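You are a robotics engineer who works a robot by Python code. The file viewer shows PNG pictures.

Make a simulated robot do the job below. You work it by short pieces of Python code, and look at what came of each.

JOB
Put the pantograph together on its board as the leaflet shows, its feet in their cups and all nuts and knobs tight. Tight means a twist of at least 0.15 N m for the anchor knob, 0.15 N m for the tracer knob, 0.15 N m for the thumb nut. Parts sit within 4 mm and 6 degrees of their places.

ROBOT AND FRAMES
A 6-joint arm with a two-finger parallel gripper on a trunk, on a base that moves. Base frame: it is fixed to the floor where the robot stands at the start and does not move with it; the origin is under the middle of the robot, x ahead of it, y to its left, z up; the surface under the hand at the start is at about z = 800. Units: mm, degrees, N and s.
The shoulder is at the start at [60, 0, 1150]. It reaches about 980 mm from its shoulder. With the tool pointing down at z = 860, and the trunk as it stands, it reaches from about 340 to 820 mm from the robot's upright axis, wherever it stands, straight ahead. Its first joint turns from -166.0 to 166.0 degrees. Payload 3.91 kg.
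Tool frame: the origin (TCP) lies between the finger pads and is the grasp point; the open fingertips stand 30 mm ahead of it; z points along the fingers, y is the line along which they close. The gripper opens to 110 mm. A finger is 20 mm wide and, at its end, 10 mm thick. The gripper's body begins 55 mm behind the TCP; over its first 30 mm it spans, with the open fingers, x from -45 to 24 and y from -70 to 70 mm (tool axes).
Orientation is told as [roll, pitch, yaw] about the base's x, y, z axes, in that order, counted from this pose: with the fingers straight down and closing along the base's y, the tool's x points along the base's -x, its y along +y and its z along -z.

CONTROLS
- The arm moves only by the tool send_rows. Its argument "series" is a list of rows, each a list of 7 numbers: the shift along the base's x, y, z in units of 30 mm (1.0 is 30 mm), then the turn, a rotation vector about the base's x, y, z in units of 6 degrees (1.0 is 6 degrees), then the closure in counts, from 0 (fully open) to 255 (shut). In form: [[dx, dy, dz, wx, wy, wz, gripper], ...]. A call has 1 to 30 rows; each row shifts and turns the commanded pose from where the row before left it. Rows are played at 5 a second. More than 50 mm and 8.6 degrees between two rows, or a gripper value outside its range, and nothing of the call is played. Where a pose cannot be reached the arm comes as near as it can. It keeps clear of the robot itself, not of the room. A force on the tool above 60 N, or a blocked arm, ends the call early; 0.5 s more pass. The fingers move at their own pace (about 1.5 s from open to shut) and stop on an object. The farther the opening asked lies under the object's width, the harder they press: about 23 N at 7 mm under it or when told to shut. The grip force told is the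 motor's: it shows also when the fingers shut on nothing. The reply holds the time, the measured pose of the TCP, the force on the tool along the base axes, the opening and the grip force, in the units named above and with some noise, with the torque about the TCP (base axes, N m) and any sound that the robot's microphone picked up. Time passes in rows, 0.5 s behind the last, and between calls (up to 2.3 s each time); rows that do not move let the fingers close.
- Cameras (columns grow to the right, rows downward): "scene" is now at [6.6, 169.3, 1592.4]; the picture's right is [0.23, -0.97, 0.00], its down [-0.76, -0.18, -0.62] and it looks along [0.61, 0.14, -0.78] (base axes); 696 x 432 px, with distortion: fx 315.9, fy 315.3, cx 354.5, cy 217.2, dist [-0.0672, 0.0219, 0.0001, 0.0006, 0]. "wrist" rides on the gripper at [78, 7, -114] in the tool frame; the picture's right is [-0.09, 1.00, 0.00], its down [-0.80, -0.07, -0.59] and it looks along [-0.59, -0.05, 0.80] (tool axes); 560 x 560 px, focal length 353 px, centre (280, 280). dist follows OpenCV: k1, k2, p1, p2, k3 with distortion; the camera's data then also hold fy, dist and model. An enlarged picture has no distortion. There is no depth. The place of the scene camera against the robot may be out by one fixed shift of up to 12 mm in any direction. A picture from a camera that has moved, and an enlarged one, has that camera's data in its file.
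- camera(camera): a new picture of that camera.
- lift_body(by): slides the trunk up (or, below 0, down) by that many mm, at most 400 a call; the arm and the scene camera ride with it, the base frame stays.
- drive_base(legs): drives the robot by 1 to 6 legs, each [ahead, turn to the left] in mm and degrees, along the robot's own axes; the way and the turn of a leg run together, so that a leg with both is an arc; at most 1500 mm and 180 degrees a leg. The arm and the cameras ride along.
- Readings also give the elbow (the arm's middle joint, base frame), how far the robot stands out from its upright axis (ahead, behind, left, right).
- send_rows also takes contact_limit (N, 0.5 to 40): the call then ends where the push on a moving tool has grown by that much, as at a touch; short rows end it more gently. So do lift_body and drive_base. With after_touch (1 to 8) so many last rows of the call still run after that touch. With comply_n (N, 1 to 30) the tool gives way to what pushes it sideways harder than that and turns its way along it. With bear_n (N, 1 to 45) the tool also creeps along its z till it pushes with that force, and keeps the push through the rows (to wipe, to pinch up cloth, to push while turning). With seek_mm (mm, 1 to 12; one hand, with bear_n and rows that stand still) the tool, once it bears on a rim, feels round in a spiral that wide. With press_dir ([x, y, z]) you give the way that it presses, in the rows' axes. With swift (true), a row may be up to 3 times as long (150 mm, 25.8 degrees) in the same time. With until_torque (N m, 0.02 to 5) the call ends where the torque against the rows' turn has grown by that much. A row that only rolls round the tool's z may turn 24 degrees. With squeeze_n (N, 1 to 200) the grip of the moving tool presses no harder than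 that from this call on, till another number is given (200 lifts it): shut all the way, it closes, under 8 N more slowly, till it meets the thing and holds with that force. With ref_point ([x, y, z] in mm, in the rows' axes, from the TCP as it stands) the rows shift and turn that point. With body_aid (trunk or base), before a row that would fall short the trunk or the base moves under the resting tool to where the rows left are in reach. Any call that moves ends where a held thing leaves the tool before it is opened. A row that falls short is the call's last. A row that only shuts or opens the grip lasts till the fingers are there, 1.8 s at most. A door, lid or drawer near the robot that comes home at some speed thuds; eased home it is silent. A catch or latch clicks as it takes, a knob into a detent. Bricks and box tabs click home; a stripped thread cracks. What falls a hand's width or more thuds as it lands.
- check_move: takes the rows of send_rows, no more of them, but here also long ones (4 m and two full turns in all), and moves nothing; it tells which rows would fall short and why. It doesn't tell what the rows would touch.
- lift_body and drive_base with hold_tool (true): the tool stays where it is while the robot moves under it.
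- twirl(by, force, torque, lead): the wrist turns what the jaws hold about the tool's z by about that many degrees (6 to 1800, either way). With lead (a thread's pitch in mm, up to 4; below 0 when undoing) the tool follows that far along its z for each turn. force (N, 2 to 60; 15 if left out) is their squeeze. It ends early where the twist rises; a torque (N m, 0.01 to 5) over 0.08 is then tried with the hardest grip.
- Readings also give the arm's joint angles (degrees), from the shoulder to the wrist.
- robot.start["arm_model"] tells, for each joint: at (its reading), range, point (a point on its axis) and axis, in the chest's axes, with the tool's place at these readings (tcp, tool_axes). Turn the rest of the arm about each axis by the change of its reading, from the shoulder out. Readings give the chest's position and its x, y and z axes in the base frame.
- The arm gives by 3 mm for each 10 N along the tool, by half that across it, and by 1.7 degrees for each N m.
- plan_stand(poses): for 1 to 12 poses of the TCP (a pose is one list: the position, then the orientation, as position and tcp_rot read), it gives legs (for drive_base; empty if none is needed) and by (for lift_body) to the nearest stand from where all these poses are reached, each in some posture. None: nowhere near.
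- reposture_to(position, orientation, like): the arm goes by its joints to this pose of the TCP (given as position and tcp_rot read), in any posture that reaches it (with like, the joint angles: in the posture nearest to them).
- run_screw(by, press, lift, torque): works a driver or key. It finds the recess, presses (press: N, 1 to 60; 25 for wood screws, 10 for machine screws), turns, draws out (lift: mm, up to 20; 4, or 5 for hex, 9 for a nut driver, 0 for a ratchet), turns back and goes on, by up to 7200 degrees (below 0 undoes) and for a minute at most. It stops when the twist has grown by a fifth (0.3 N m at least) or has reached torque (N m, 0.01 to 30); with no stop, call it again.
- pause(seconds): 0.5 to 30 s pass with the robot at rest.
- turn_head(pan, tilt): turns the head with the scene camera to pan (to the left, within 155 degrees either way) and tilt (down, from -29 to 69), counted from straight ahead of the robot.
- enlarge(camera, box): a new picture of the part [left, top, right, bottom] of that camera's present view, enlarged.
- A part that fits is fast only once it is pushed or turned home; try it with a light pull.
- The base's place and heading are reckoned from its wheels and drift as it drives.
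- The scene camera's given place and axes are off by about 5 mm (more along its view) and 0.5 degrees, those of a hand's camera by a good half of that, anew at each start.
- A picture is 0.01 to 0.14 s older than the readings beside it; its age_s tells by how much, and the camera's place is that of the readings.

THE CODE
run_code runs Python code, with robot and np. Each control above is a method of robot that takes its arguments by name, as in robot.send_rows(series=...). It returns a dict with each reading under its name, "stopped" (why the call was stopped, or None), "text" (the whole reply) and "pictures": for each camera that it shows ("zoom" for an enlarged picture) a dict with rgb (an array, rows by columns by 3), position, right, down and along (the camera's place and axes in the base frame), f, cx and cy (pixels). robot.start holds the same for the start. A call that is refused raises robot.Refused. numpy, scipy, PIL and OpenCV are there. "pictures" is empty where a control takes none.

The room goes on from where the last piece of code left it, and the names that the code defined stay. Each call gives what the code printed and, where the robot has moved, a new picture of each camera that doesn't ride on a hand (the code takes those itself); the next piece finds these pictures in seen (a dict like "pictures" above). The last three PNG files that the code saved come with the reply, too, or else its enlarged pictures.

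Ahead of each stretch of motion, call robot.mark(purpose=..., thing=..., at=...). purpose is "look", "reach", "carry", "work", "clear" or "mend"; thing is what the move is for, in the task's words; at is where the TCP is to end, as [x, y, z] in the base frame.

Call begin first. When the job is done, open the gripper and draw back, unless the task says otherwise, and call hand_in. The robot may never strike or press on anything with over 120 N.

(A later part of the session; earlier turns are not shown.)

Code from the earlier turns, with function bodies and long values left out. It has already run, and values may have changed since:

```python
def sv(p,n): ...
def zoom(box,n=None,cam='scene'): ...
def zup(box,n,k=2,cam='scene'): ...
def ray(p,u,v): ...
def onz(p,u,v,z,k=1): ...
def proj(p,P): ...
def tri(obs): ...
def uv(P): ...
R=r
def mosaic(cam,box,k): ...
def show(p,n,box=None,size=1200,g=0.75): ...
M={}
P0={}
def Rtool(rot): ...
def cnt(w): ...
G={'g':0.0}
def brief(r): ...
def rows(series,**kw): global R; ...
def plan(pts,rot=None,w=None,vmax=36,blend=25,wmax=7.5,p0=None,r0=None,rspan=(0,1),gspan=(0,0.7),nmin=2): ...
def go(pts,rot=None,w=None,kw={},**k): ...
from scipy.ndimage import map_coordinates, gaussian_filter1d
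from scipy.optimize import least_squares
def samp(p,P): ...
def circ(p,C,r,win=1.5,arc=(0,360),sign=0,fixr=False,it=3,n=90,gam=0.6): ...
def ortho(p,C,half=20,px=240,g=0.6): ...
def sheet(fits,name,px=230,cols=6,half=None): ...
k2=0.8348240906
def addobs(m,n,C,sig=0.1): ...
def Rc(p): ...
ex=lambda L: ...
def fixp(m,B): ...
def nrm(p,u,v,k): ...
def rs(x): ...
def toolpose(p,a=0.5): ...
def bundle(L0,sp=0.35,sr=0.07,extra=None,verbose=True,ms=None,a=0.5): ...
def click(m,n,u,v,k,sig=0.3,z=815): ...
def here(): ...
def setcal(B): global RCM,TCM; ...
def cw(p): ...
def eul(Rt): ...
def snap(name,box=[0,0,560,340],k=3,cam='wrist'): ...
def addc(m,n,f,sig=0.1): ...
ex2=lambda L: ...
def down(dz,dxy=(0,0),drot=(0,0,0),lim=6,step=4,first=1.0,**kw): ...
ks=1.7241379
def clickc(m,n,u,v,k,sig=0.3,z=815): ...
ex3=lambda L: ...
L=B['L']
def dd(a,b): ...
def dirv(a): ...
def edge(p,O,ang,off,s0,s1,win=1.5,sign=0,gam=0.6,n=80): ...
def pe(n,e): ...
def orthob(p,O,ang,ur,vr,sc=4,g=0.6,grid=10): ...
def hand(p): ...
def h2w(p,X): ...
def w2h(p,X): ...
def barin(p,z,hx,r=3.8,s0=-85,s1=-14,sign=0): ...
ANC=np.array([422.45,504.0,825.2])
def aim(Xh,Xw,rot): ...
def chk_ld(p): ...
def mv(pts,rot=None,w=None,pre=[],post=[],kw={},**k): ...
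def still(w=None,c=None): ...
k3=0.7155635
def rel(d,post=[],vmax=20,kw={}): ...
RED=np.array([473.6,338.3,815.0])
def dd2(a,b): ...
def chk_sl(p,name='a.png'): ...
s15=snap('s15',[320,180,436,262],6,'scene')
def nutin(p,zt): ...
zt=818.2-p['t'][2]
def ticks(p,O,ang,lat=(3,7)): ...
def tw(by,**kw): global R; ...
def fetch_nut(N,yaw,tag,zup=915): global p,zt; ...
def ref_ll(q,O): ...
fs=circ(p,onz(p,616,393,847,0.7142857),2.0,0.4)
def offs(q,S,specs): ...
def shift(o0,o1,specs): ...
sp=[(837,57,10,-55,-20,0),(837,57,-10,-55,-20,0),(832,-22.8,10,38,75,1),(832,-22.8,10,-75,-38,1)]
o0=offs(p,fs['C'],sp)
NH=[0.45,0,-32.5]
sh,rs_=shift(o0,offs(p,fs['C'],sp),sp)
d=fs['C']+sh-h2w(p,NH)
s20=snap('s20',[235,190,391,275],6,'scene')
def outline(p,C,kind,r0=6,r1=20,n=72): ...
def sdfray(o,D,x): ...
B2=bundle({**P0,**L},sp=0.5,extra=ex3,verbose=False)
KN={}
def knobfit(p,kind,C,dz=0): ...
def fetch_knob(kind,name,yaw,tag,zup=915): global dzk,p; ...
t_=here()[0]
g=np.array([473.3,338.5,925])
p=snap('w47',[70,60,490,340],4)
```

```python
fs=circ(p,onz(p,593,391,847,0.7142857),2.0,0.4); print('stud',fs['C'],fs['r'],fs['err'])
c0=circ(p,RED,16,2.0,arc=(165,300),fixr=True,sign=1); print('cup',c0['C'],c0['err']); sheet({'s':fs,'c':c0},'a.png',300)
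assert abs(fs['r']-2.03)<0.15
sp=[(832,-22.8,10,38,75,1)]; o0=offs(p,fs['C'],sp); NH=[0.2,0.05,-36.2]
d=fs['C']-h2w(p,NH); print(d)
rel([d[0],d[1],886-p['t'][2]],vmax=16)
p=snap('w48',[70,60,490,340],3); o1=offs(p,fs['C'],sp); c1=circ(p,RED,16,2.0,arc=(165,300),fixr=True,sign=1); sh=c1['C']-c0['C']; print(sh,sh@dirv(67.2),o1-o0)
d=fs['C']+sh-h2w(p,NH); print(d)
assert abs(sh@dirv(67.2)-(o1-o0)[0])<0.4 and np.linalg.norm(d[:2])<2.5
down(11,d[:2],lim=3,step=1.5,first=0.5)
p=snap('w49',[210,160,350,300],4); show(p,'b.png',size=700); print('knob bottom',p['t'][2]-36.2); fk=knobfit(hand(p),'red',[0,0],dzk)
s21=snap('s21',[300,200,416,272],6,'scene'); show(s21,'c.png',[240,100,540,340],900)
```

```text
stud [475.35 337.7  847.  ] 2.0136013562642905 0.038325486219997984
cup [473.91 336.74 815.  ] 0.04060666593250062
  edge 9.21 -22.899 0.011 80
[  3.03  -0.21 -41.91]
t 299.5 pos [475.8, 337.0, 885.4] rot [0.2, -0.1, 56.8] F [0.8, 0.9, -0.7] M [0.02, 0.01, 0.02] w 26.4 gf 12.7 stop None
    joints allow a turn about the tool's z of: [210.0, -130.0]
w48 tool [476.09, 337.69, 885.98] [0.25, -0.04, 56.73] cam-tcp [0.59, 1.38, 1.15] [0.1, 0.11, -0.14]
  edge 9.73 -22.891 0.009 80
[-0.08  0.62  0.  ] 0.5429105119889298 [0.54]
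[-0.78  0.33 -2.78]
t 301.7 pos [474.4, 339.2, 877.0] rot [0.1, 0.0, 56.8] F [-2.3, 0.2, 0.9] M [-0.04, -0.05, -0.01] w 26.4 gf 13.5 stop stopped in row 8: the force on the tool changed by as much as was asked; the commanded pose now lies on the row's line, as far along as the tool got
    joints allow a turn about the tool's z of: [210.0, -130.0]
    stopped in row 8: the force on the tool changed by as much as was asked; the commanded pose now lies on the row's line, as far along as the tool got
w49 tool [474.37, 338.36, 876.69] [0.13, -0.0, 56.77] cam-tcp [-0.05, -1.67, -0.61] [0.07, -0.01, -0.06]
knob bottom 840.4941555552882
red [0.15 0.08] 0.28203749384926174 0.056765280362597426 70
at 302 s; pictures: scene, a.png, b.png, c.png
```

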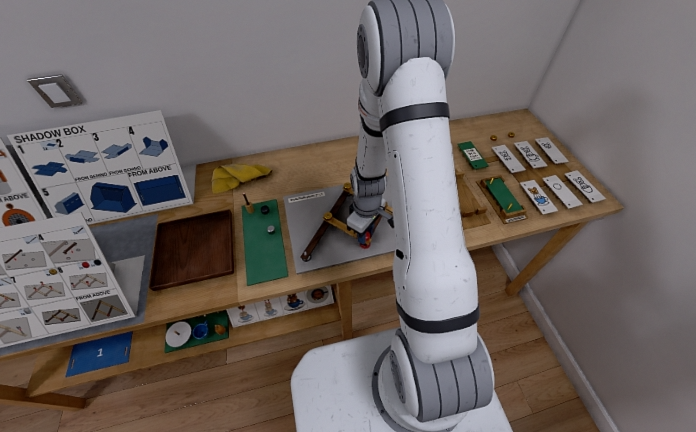

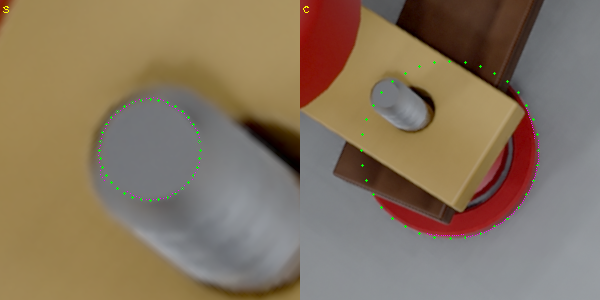

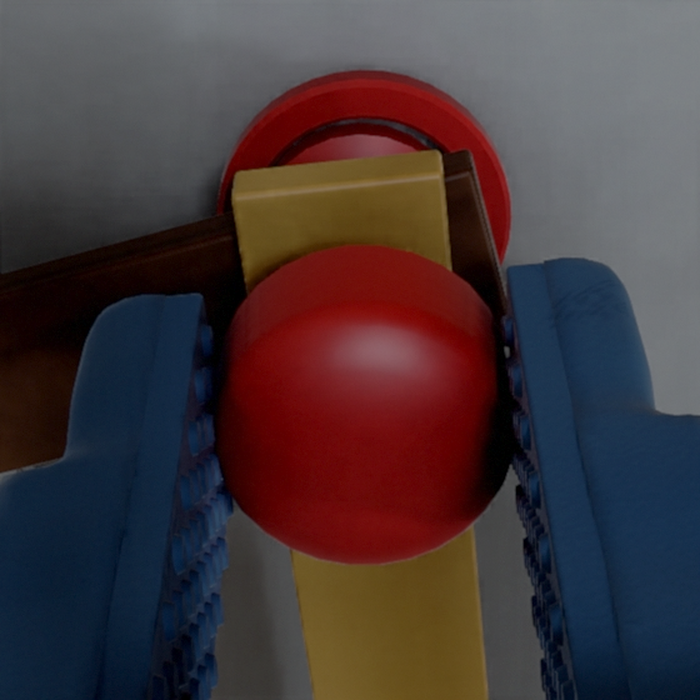

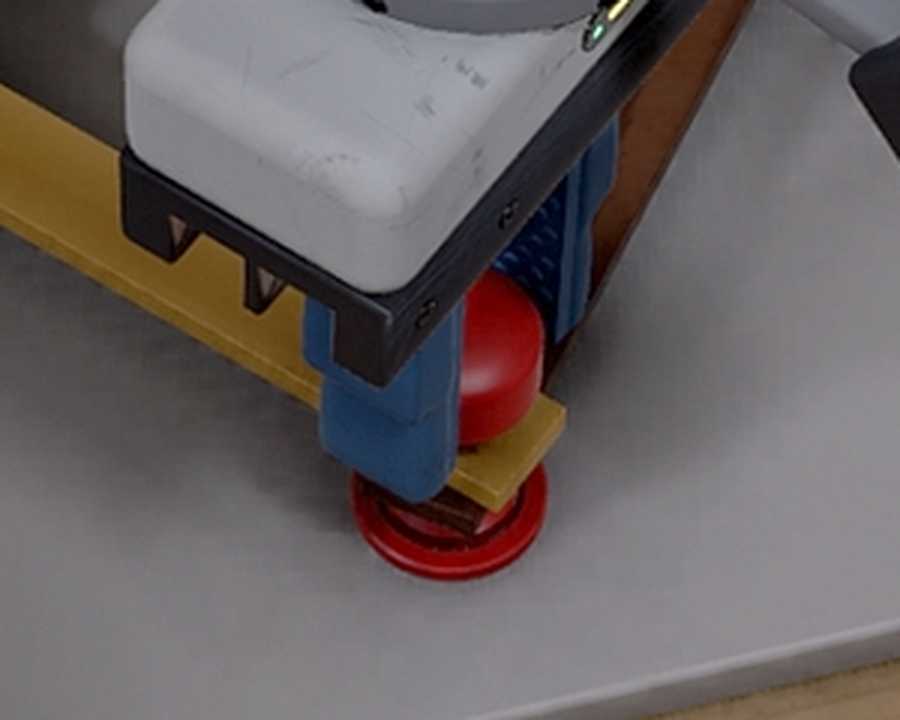

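```python
robot.mark(purpose='work',thing='red tracer knob',at=[474.4,338.6,873.5])
tw(1700,force=15,torque=0.24,lead=1.0)
p=snap('w50',[140,90,420,340],4); print(show(p,'b.png',size=900)); fk=knobfit(hand(p),'red',[0,0],dzk)
s22=snap('s22',[300,200,416,272],6,'scene'); show(s22,'c.png',[240,100,540,340],900)
```

```text
t 350.2 pos [474.3, 340.0, 875.3] rot [0.3, 0.0, 67.7] F [0.1, 0.2, -0.3] M [0.03, 0.04, 0.03] w 40.8 gf 0.0 stop the twist at the wrist rose to the torque asked for
    mean force: [-0.18, -0.21, 0.21]
    fingers rolled: 1125.0
    strokes: 9
    stopped: the twist at the wrist rose to the torque asked for
w50 tool [474.51, 339.81, 875.56] [0.28, 0.05, 67.68] cam-tcp [0.43, -0.39, 0.52] [-0.03, 0.11, -0.04]
0.8035714285714286
red [-0.8   0.09] 0.2162823804161762 0.03847476074740275 71
at 350 s; pictures: scene, b.png, c.png
```

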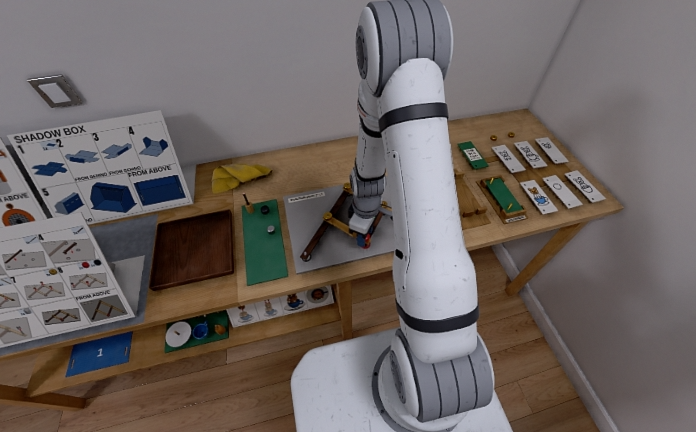

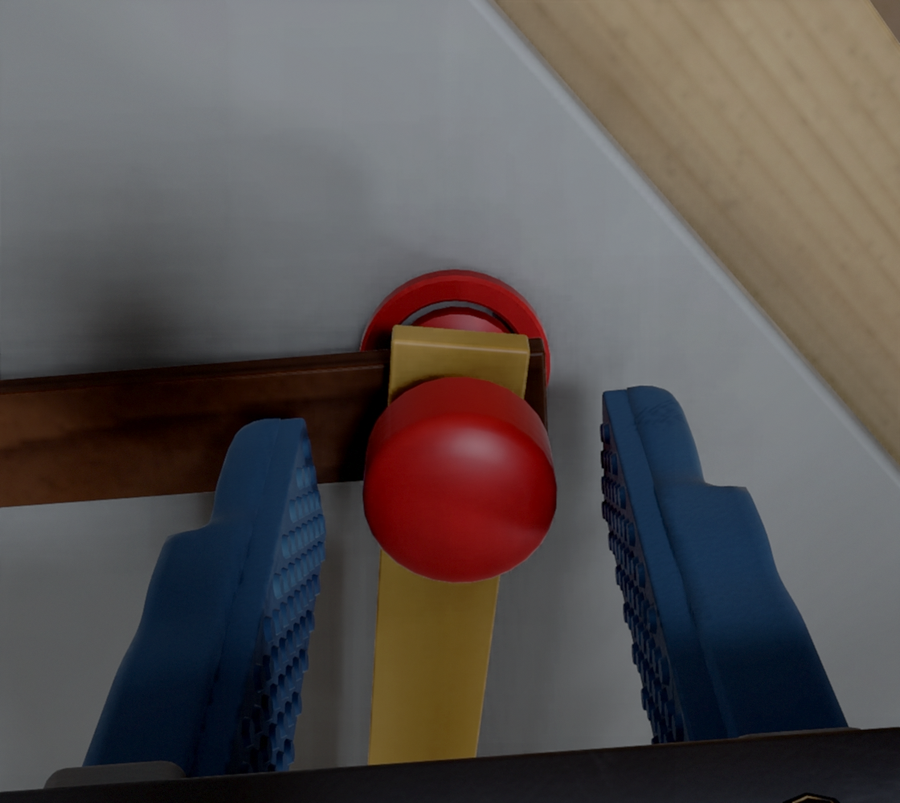

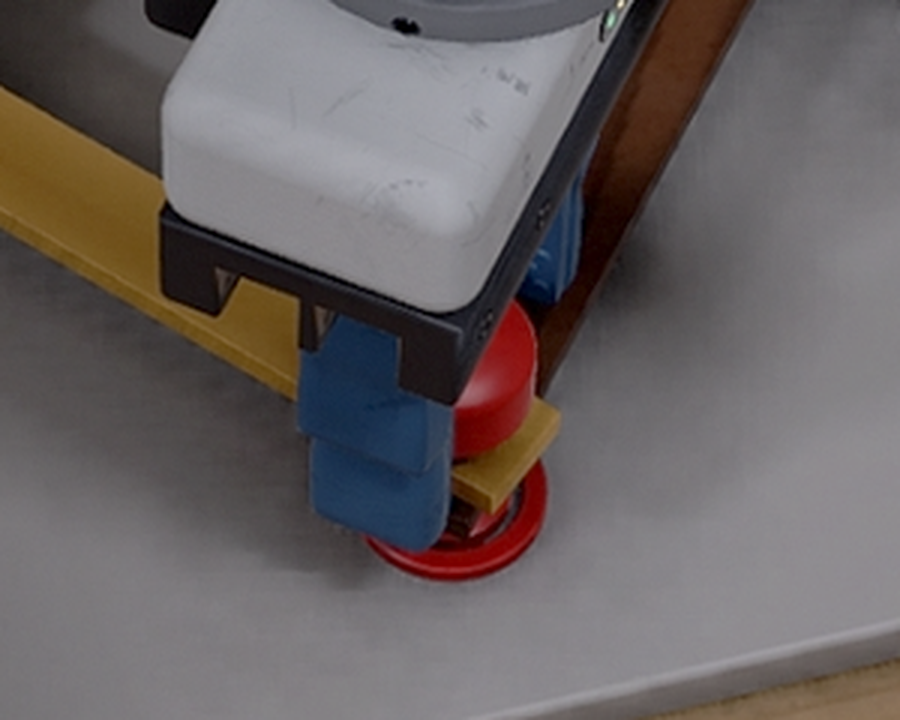

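```python
G['rot']=np.array([0.28,0.05,67.7])
t_=here()[0]; g=np.r_[KN['black'][:2],843]
robot.mark(purpose='reach',thing='black anchor knob',at=g.tolist())
mv([[t_[0],t_[1],928],[g[0],g[1]-3,928],g+[0,0,32]],[0,0,82],rspan=(0.15,0.85),vmax=34,blend=25)
p=snap('w51',[175,110,385,320],4); f1=knobfit(p,'black',g); sheet({'n':f1},'a.png',500); show(p,'b.png',size=900,g=0.5)
s23=snap('s23',[340,190,456,262],6,'scene'); print(show(s23,'c.png'))
```

```text
t 353.7 pos [583.3, 657.1, 874.8] rot [0.1, -0.2, 82.0] F [-0.2, -0.6, -0.7] M [-0.01, 0.0, 0.0] w 40.8 gf 0.0 stop None
    joints allow a turn about the tool's z of: [210.0, -130.0]
w51 tool [583.7, 656.73, 875.5] [0.03, -0.17, 81.95] cam-tcp [0.8, -0.74, 1.41] [-0.15, 0.05, -0.09]
black [583.16 656.59] 0.16286671135696906 0.08274126189126418 72
1.7241379310344827
at 354 s; pictures: scene, a.png, b.png, c.png
```

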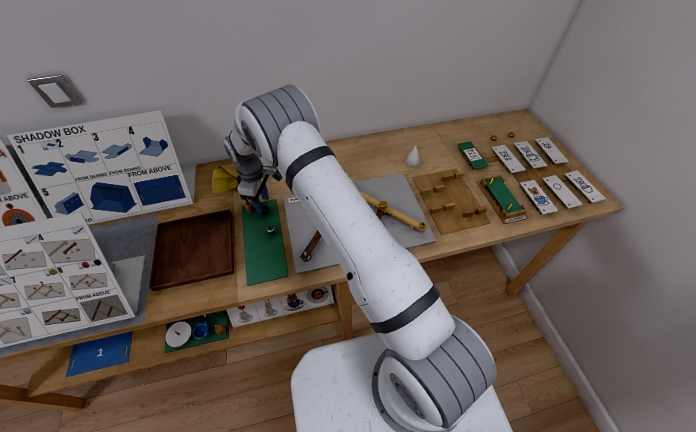

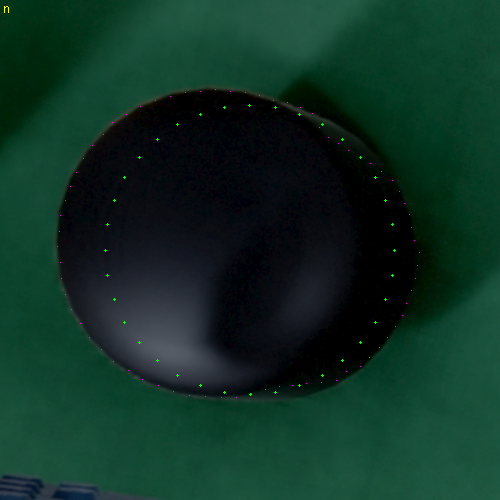

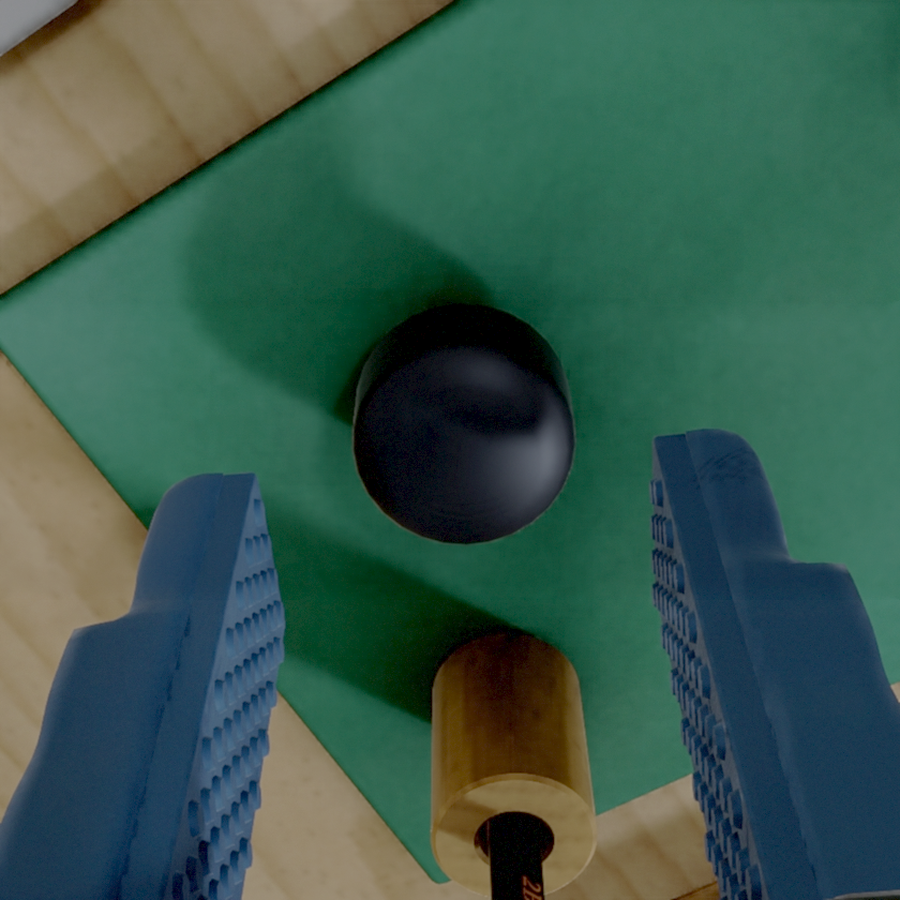

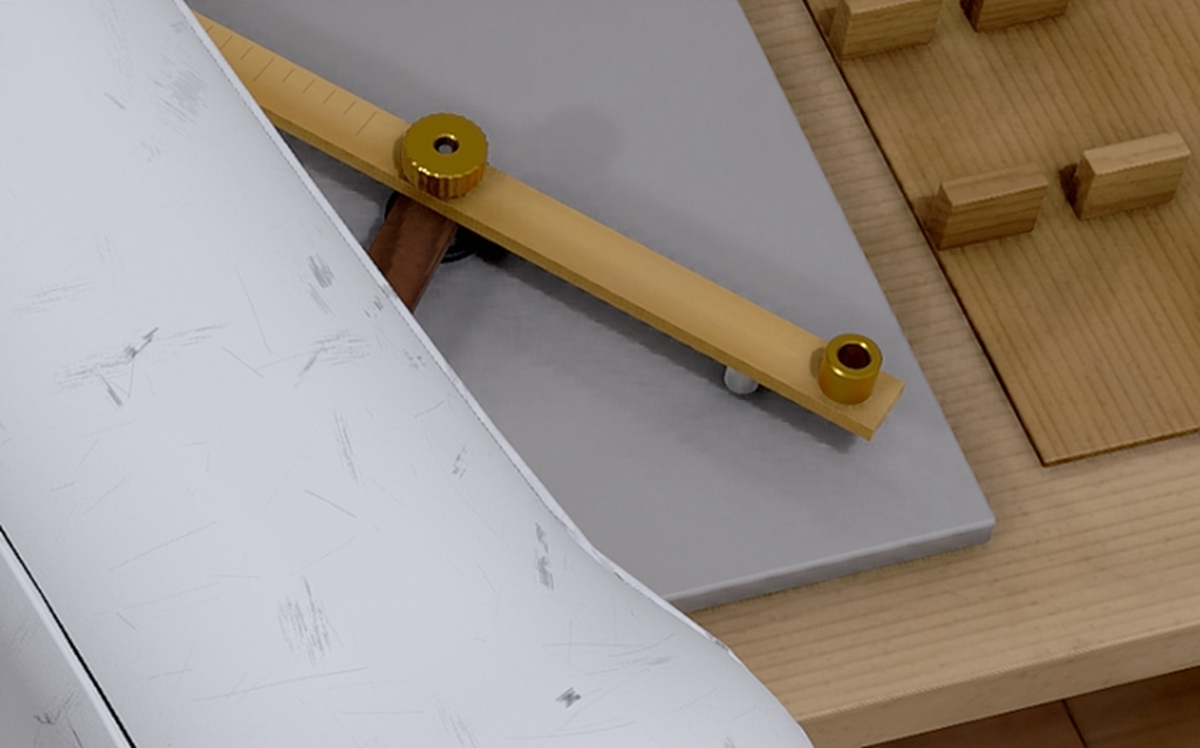

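```python
KN['black0']=KN['black'].copy(); KN['black']=np.r_[KN['black'][:2],KN['red'][2:]]
f1=knobfit(p,'black',g)
print('sleeve',onz(s15,1056,457,849,ks),onz(s23,853,354,849,ks))
g[:2]=f1['C'][:2]; rel(g-p['t'],vmax=14)
p=snap('w52',[210,160,350,300],4); dzk=-p['t'][2]; f2=knobfit(hand(p),'black',[0,0],dzk); sheet({'n':f1,'i':f2},'a.png',400)
assert f2['err']<0.6 and np.linalg.norm(f2['C'][:2])<2.5
rows(still(c=255),squeeze_n=15); assert 22<R['width']<29
t_=here()[0]; g=np.array([422.45,504,920])
robot.mark(purpose='carry',thing='black anchor knob',at=[g[0],g[1],872])
mv([[t_[0],t_[1],930],[g[0],g[1],935],g],[0,0,70],vmax=34,blend=35,rspan=(0.3,0.85))
p=snap('w53',[70,60,490,340],4); print(show(p,'b.png'))
```

```text
black [583.07 656.43] 0.30165870507922704 -0.2943475640428961 72
sleeve [527.01 172.84 849.  ] [526.82 171.27 849.  ]
t 354.9 pos [583.0, 656.5, 841.9] rot [0.1, -0.2, 82.0] F [-0.3, 0.1, -0.1] M [0.03, 0.0, 0.01] w 40.8 gf 0.1 stop None
    joints allow a turn about the tool's z of: [210.0, -130.0]
w52 tool [583.58, 656.43, 841.97] [0.03, -0.19, 82.0] cam-tcp [1.17, -0.14, 0.15] [-0.14, 0.02, 0.01]
black [0.09 0.54] 0.3248430349951885 -0.30417492562372905 71
t 356.3 pos [583.9, 655.2, 842.9] rot [0.1, -0.2, 82.0] F [-0.8, -0.5, 0.8] M [0.0, 0.01, 0.01] w 26.1 gf 13.6 stop None
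    mean force: [-0.21, -0.03, 0.44]
    joints allow a turn about the tool's z of: [210.0, -130.0]
t 359.1 pos [424.1, 505.4, 919.9] rot [0.3, 0.1, 70.0] F [-0.2, 0.2, -0.8] M [0.04, 0.0, -0.01] w 26.1 gf 13.2 stop None
    joints allow a turn about the tool's z of: [200.0, -140.0]
w53 tool [423.14, 505.32, 919.6] [0.28, 0.08, 70.05] cam-tcp [-1.92, -0.17, -0.61] [-0.04, -0.04, 0.09]
0.7142857142857143
at 359 s; pictures: scene, a.png, b.png
```

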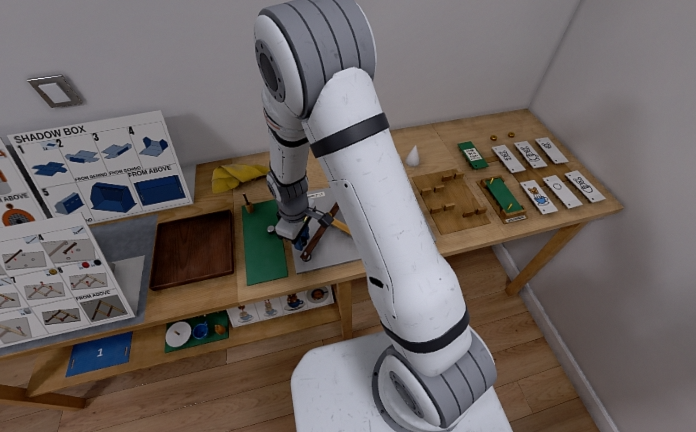

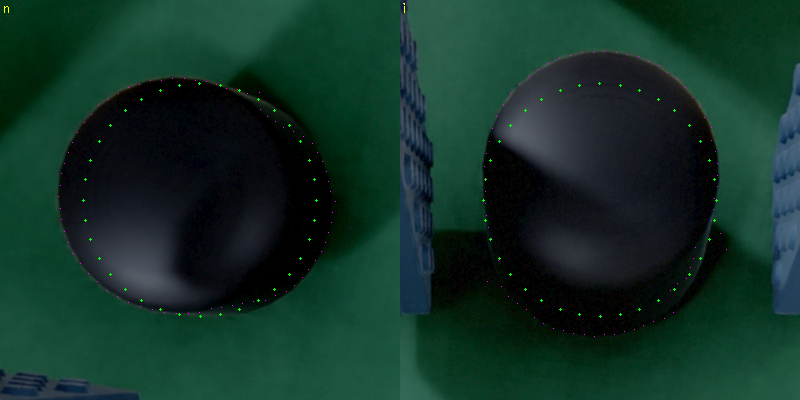

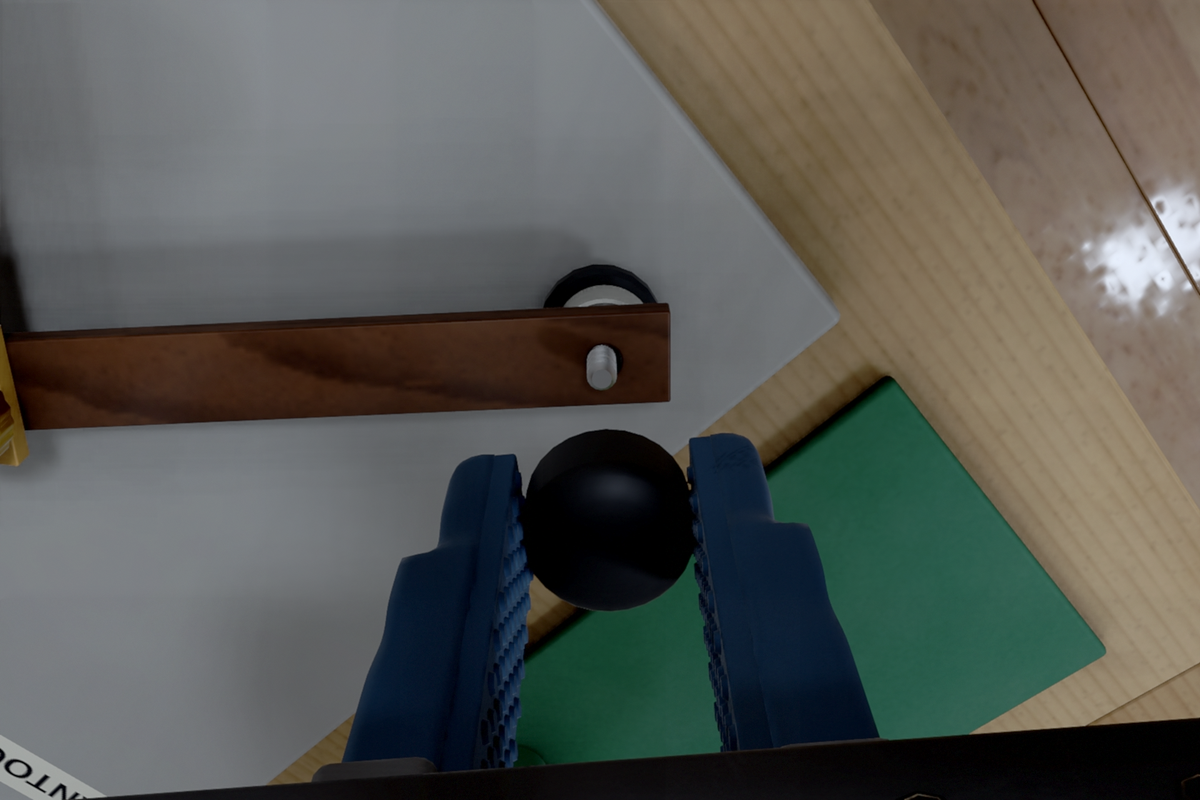

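```python
fs=circ(p,onz(p,602,379,841.7,0.7142857),2.0,0.35); print('stud',fs['C'],fs['r'],fs['err'])
c0=circ(p,ANC,14,2.0,arc=(185,310),fixr=True,sign=1); print('disc',c0['C'],c0['err']); sheet({'s':fs,'c':c0},'a.png',300)
assert abs(fs['r']-2.03)<0.25 and np.linalg.norm((fs['C']-c0['C'])[:2])<1.2
NH=[0.7,0.05,-36.2]
d=fs['C']-h2w(p,NH); print(d)
rel([d[0],d[1],880.5-p['t'][2]],vmax=16)
p=snap('w54',[140,100,420,290],3); c1=circ(p,ANC,14,2.0,arc=(185,310),fixr=True,sign=1); sh=c1['C']-c0['C']; print(sh,c1['err'])
d=fs['C']+sh-h2w(p,NH); print(d)
assert np.linalg.norm(d[:2])<2.5
down(11,d[:2],lim=3,step=1.5,first=0.5)
p=snap('w55',[210,160,350,300],4); show(p,'b.png',size=700); print('knob bottom',p['t'][2]-36.2)
assert p['t'][2]-36.2<837
robot.mark(purpose='work',thing='black anchor knob',at=[422.4,504,868.5])
tw(1700,force=15,torque=0.24,lead=1.0)
p=snap('w56',[140,90,420,340],4); print(show(p,'b.png',size=900))
s24=snap('s24',[230,185,346,275],6,'scene'); print(show(s24,'c.png'))
```

```text
stud [423.25 504.28 841.7 ] 2.1840575088596905 0.04227510239819132
disc [421.49 500.8  825.2 ] 0.11564579131924813
Traceback (most recent call last):
  File "code69", line 4, in <module>
    assert abs(fs['r']-2.03)<0.25 and np.linalg.norm((fs['C']-c0['C'])[:2])<1.2
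           ^^^^^^^^^^^^^^^^^^^^^^^^^^^^^^^^^^^^^^^^^^^^^^^^^^^^^^^^^^^^^^^^^^^^
AssertionError
at 359 s; pictures: a.png
```

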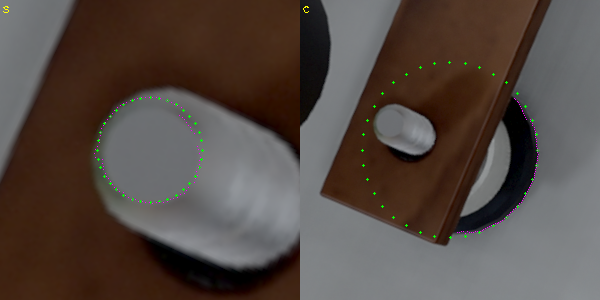

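```python
DISC=np.array([422.8,504,813.0])
c0=circ(p,DISC,14,2.0,arc=(185,310),fixr=True,sign=1); print('disc',c0['C'],c0['err'])
assert np.linalg.norm((fs['C']-c0['C'])[:2])<1.2
NH=[0.7,0.05,-36.2]
d=fs['C']-h2w(p,NH); print(d)
rel([d[0],d[1],880.5-p['t'][2]],vmax=16)
p=snap('w54',[140,100,420,290],3); c1=circ(p,DISC,14,2.0,arc=(185,310),fixr=True,sign=1); sh=c1['C']-c0['C']; print(sh,c1['err'])
d=fs['C']+sh-h2w(p,NH); print(d); sheet({'c0':c0,'c1':c1},'a.png',300)
assert np.linalg.norm(d[:2])<2.5
down(11,d[:2],lim=3,step=1.5,first=0.5)
p=snap('w55',[210,160,350,300],4); show(p,'b.png',size=700); print('knob bottom',p['t'][2]-36.2)
assert p['t'][2]-36.2<837
robot.mark(purpose='work',thing='black anchor knob',at=[422.4,504,868.5])
tw(1700,force=15,torque=0.24,lead=1.0)
p=snap('w56',[140,90,420,340],4); print(show(p,'b.png',size=900))
s24=snap('s24',[230,185,346,275],6,'scene'); print(show(s24,'c.png'))
```

```text
disc [422.91 504.02 813.  ] 0.04824983214391132
[  0.11  -1.72 -41.7 ]
t 360.5 pos [422.7, 503.4, 880.5] rot [-0.2, -0.2, 70.2] F [0.1, 1.2, 0.4] M [0.0, 0.02, 0.01] w 26.1 gf 12.9 stop None
    joints allow a turn about the tool's z of: [200.0, -140.0]
w54 tool [422.68, 502.91, 880.38] [-0.14, -0.16, 70.06] cam-tcp [-0.05, -0.98, -0.24] [0.11, 0.09, -0.28]
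[-0.53 -0.83  0.  ] 0.04069023524014881
[-0.26 -0.2  -2.48]
t 362.6 pos [422.6, 503.5, 872.8] rot [-0.2, -0.2, 70.2] F [-0.9, 1.2, 0.4] M [-0.01, -0.02, -0.01] w 26.0 gf 12.9 stop stopped in row 8: the force on the tool changed by as much as was asked; the commanded pose now lies on the row's line, as far along as the tool got
    joints allow a turn about the tool's z of: [200.0, -140.0]
    stopped in row 8: the force on the tool changed by as much as was asked; the commanded pose now lies on the row's line, as far along as the tool got
w55 tool [422.69, 503.62, 872.22] [-0.19, -0.07, 70.15] cam-tcp [0.19, 0.23, -1.16] [0.02, 0.26, -0.1]
knob bottom 836.0178144496565
t 412.3 pos [424.0, 503.1, 869.5] rot [0.3, 0.2, 44.9] F [-0.1, -0.4, -0.4] M [0.01, 0.03, 0.01] w 40.7 gf 0.1 stop the twist at the wrist rose to the torque asked for
    mean force: [-0.03, 0.21, 0.5]
    fingers rolled: 1102.0
    strokes: 9
    stopped: the twist at the wrist rose to the torque asked for
w56 tool [423.61, 503.19, 869.33] [0.31, 0.21, 44.8] cam-tcp [-0.78, 0.18, -0.34] [0.01, 0.02, -0.2]
0.8035714285714286
1.7241379310344827
at 412 s; pictures: scene, a.png, b.png, c.png
```

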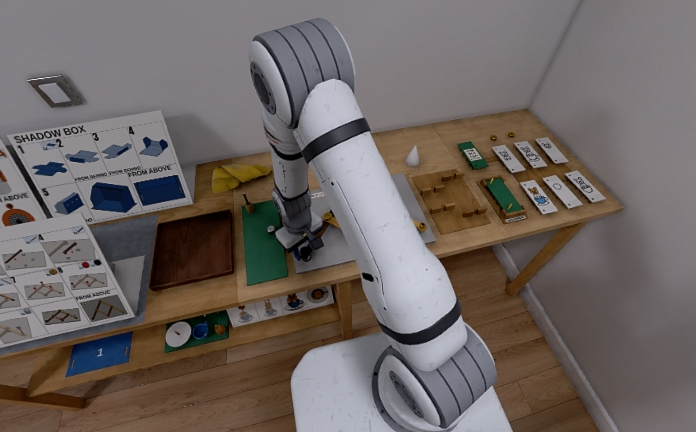

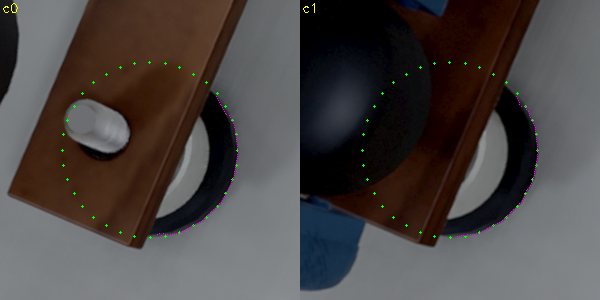

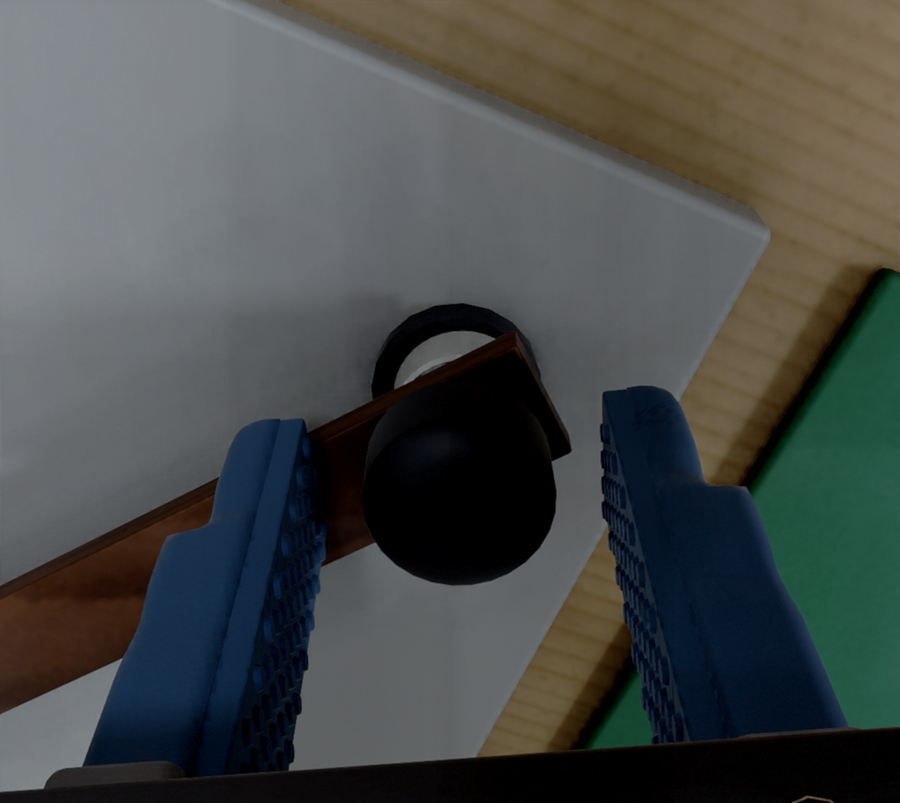

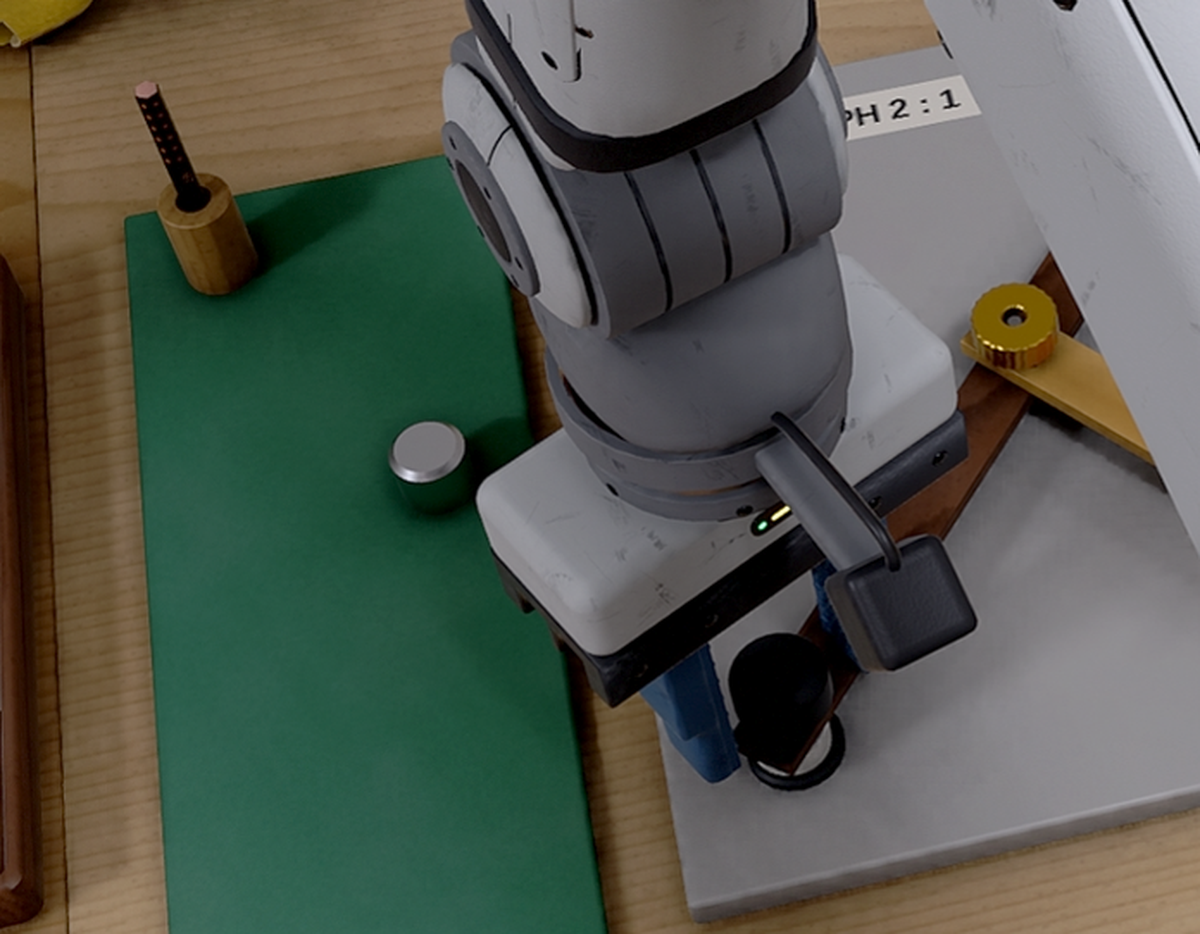

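```python
Lp=B2['L']['ptop']; print(Lp)
ft={m:dict(p=fixp(m,B2),C=Lp,r=4) for m in ('w1','w2')}; ft['s24']=dict(p=s24,C=Lp,r=4)
q26=fixp('w26',B2); q29=cw(M['w29']); q51=cw(M['w51'])
X,e=tri([(q26,1108,426,k3),(q29,429,581,800/1120),(q51,514,838,900/M['w51']['rgb'].shape[1]),(fixp('w2',B2),1061,638,k2),(s24,193,199,ks)]); print('holder top',X,e)
for m,q in dict(w26=q26,w29=q29,w51=q51).items(): ft[m]=dict(p=q,C=X,r=5.5)
sheet(ft,'a.png',380,3)
print(robot.check_move(series=[[(587.5-424)/30,(705.5-503)/30,1,0,0,-3,200]])['text'])
```

```text
[587.86 705.6  890.55]
holder top [588.29 706.44 839.14] [0.4, 0.4, 0.1, 0.5, 0.6]
every row is in reach
at 412 s; pictures: scene, a.png
```

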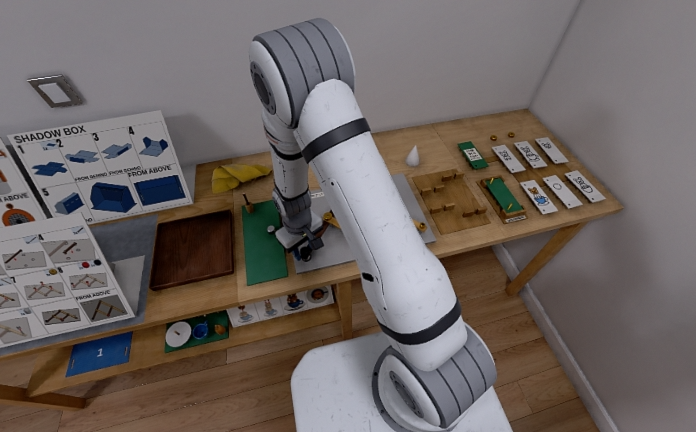

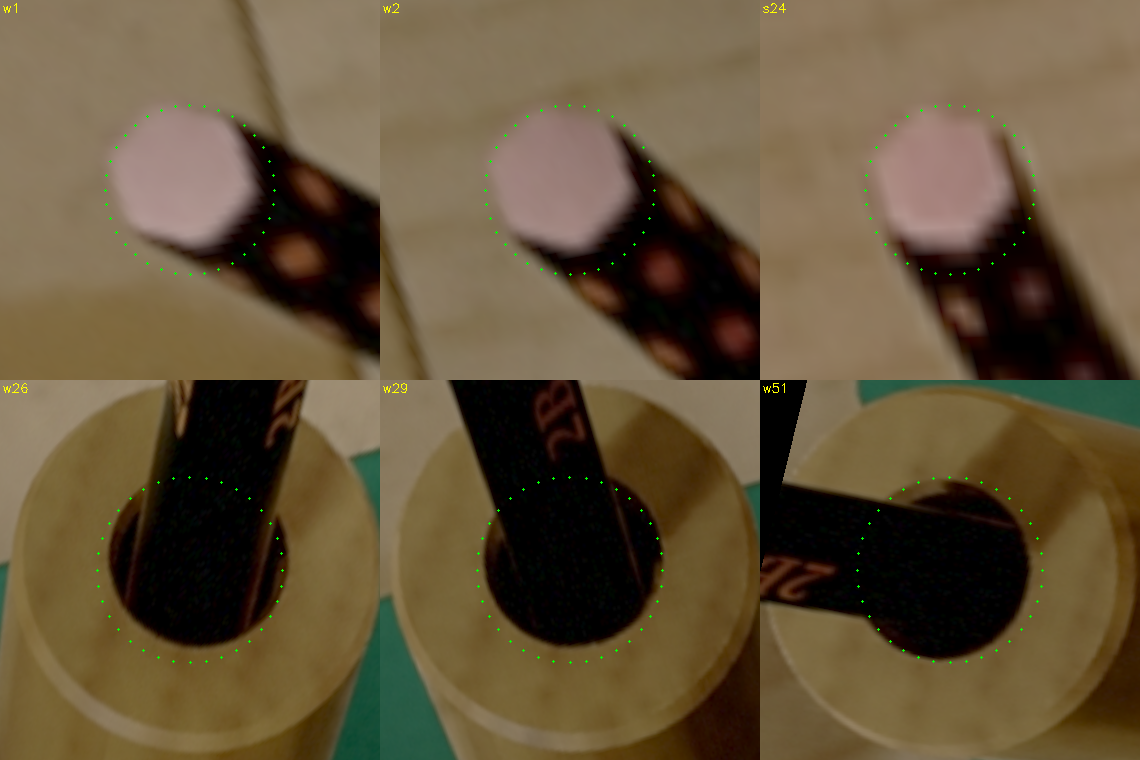

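```python
G['rot']=np.array([0.3,0.2,44.85])
t_=here()[0]; g=np.array([588.3,706.0,900.0])
robot.mark(purpose='reach',thing='pencil',at=g.tolist())
mv([[t_[0],t_[1],925],[g[0]-25,g[1]-30,962],[g[0],g[1],962],g+[0,0,30]],[0,0,17.2],w=22,gspan=(0.4,1),rspan=(0.2,0.85),vmax=32,blend=25)
p=snap('w57',[210,130,350,300],5); print(show(p,'b.png',size=1000))
f1=circ(p,[588.3,706,890.6],3.6,1.5,sign=-1); print(f1['C'],f1['r'],f1['err']); sheet({'p':f1},'a.png',300)
```

```text
t 415.4 pos [589.3, 705.4, 928.6] rot [-0.2, 0.0, 17.1] F [0.4, -0.4, -0.1] M [0.0, 0.0, -0.01] w 23.8 gf 0.1 stop None
    joints allow a turn about the tool's z of: [140.0, -190.0]
w57 tool [588.75, 705.37, 929.35] [-0.24, 0.05, 16.99] cam-tcp [-1.09, -0.05, 1.49] [-0.08, 0.1, -0.22]
1.1764705882352942
[588.62 705.36 890.6 ] 3.0704586808769356 0.09611884509299928
at 415 s; pictures: scene, b.png, a.png
```

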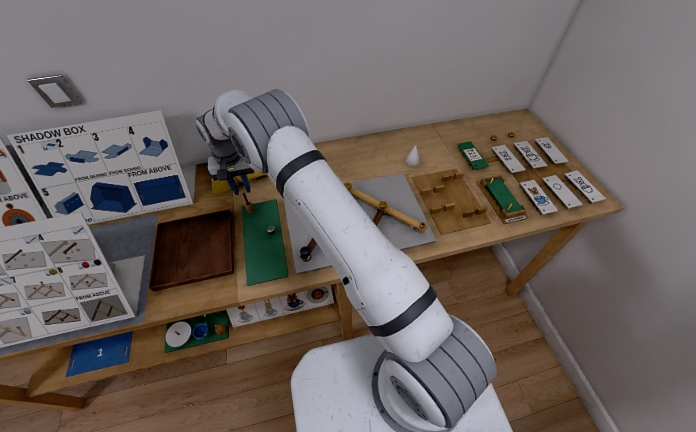

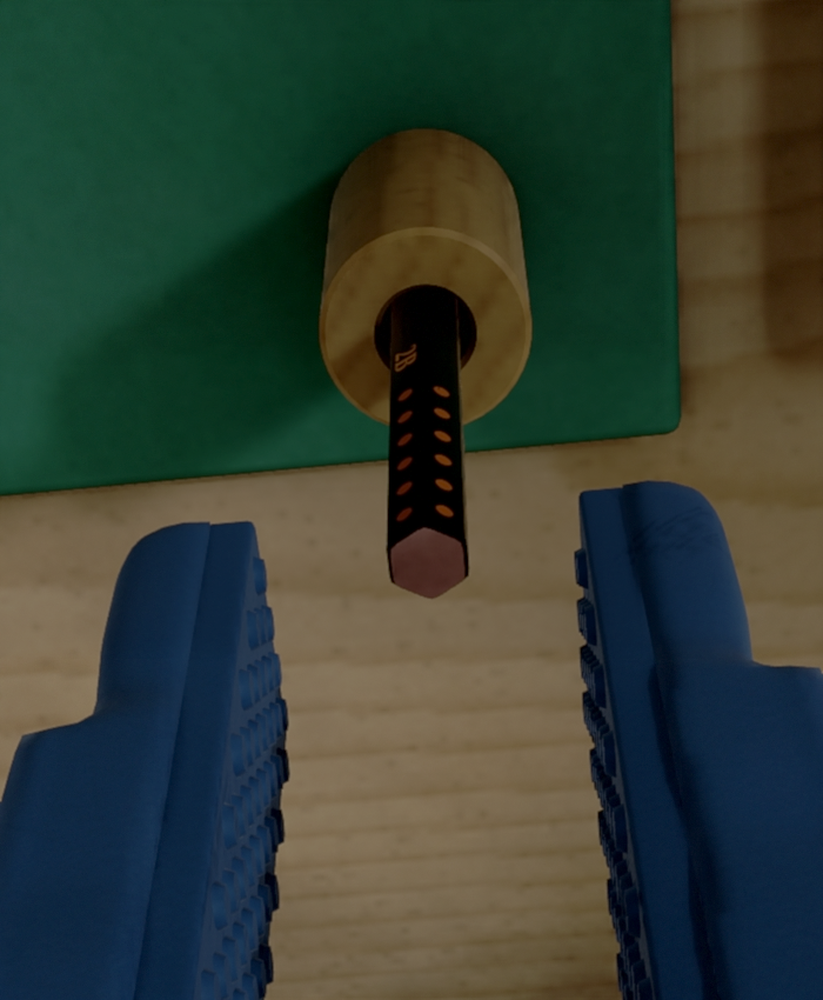

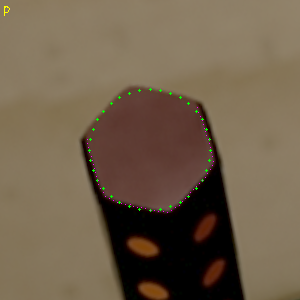

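```python
g[:2]=f1['C'][:2]; rel(g-p['t'],vmax=14)
p=snap('w58',[230,150,330,320],6); f2=circ(hand(p),[0,0,890.6-p['t'][2]],3.1,1.8,sign=-1); print(f2['C'],f2['r'],f2['err']); sheet({'p':f2},'a.png',300)
assert abs(f2['r']-3.1)<0.35
rows(still(c=255),squeeze_n=15); assert 3<R['width']<9
p=snap('w59',[230,130,330,300],6); show(p,'a.png',size=800); ZG=p['t'][2]; RG=eul(p['Rt'])
t_=p['t']; g=np.array([526.8,171.4,958])
robot.mark(purpose='carry',thing='pencil',at=[g[0],g[1],905])
pre=[[0,0,dz/30,0,0,0,255] for dz in (4,10,14,16)]
p0=t_+(Rtool(G['rot'])-p['Rt'])@[0,0,205]+[0,0,44]
s=plan([p0+[0,0,45],[g[0],g[1],989],g],None,None,p0=p0,vmax=36,blend=25); print(len(s))
rows(pre+s)
p=snap('w60',[210,100,350,300],5); print(show(p,'b.png',size=1100))
```

```text
t 416.6 pos [586.8, 706.5, 900.1] rot [-0.2, 0.0, 17.1] F [0.5, 0.3, 0.0] M [0.01, -0.04, 0.01] w 23.8 gf 0.1 stop None
    joints allow a turn about the tool's z of: [140.0, -190.0]
w58 tool [586.81, 706.28, 899.99] [-0.21, 0.05, 17.05] cam-tcp [0.03, -0.44, -0.22] [-0.01, 0.1, -0.09]
[ 0.24 -0.23 -9.39] 3.0038898617249625 0.0746025334633571
t 418.2 pos [586.9, 706.7, 900.5] rot [-0.2, 0.0, 17.1] F [-1.0, -0.1, 0.1] M [-0.02, -0.01, 0.05] w 6.0 gf 14.2 stop None
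    mean force: [0.0, -0.13, 0.5]
    joints allow a turn about the tool's z of: [140.0, -190.0]
w59 tool [586.96, 706.49, 900.36] [-0.2, 0.07, 17.06] cam-tcp [0.13, -0.43, -0.28] [0.01, 0.15, -0.09]
20
t 423.4 pos [527.2, 170.4, 959.2] rot [-0.1, -0.1, 17.1] F [0.2, -0.2, 0.6] M [-0.01, 0.01, 0.0] w 6.0 gf 14.1 stop None
    joints allow a turn about the tool's z of: [190.0, -140.0]
w60 tool [527.63, 169.89, 959.0] [-0.04, -0.09, 17.01] cam-tcp [0.86, -1.02, -0.4] [0.12, 0.03, -0.18]
1.1011011011011012
at 423 s; pictures: scene, a.png, b.png
```

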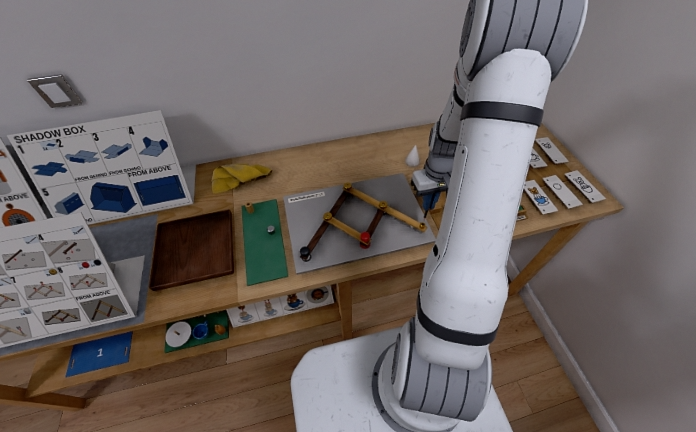

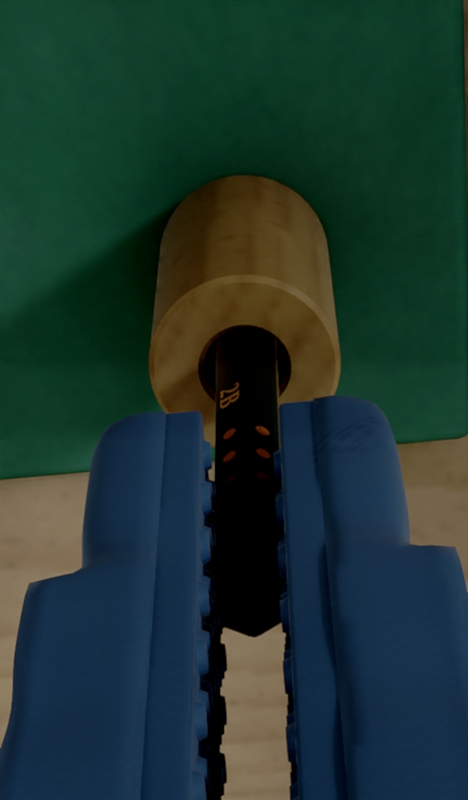

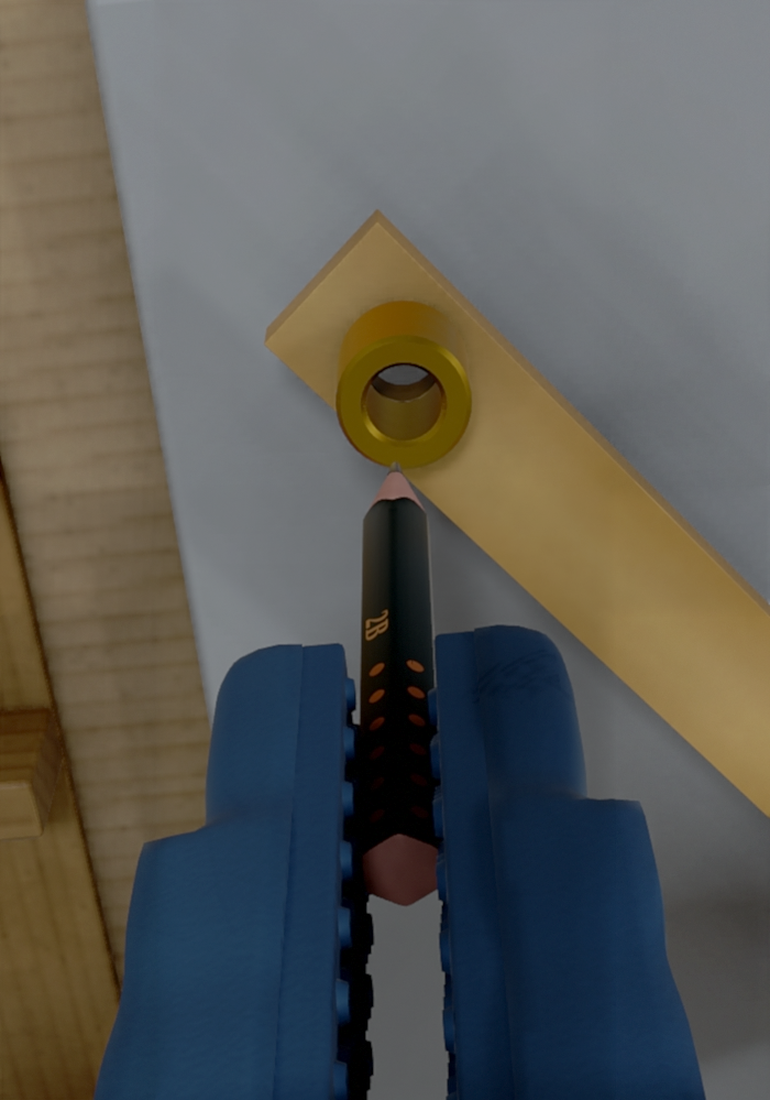

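```python
k5=1.1011011
s25=snap('s25',[350,180,466,252],6,'scene'); print(show(s25,'a.png',[330,110,540,340],1000))
for z in (847,849,851):
    f=circ(p,onz(p,403,403,z,k5),5.0,0.5); print(z,f['C'],f['r'],f['err'],onz(s23,853,354,z,ks))
sheet({'s':f},'b.png',400)
h=hand(p)
print('top',onz(h,402,869,890.6-ZG,k5))
for z in (-88,-91,-94): print('tip',onz(h,395,464,z,k5))
```

```text
4.3478260869565215
847 [527.13 171.03 847.  ] 4.708196851810552 0.061933239379266425 [528.25 170.8  847.  ]
849 [526.45 170.86 849.  ] 4.666447197916074 0.05569772780639726 [526.82 171.27 849.  ]
851 [525.75 170.69 851.  ] 4.624601906239994 0.05254864154470251 [525.38 171.74 851.  ]
top [-0.09  0.01 -9.76]
tip [ -2.01   0.17 -88.  ]
tip [ -0.85   0.08 -91.  ]
tip [  0.31  -0.   -94.  ]
at 423 s; pictures: a.png, b.png
```

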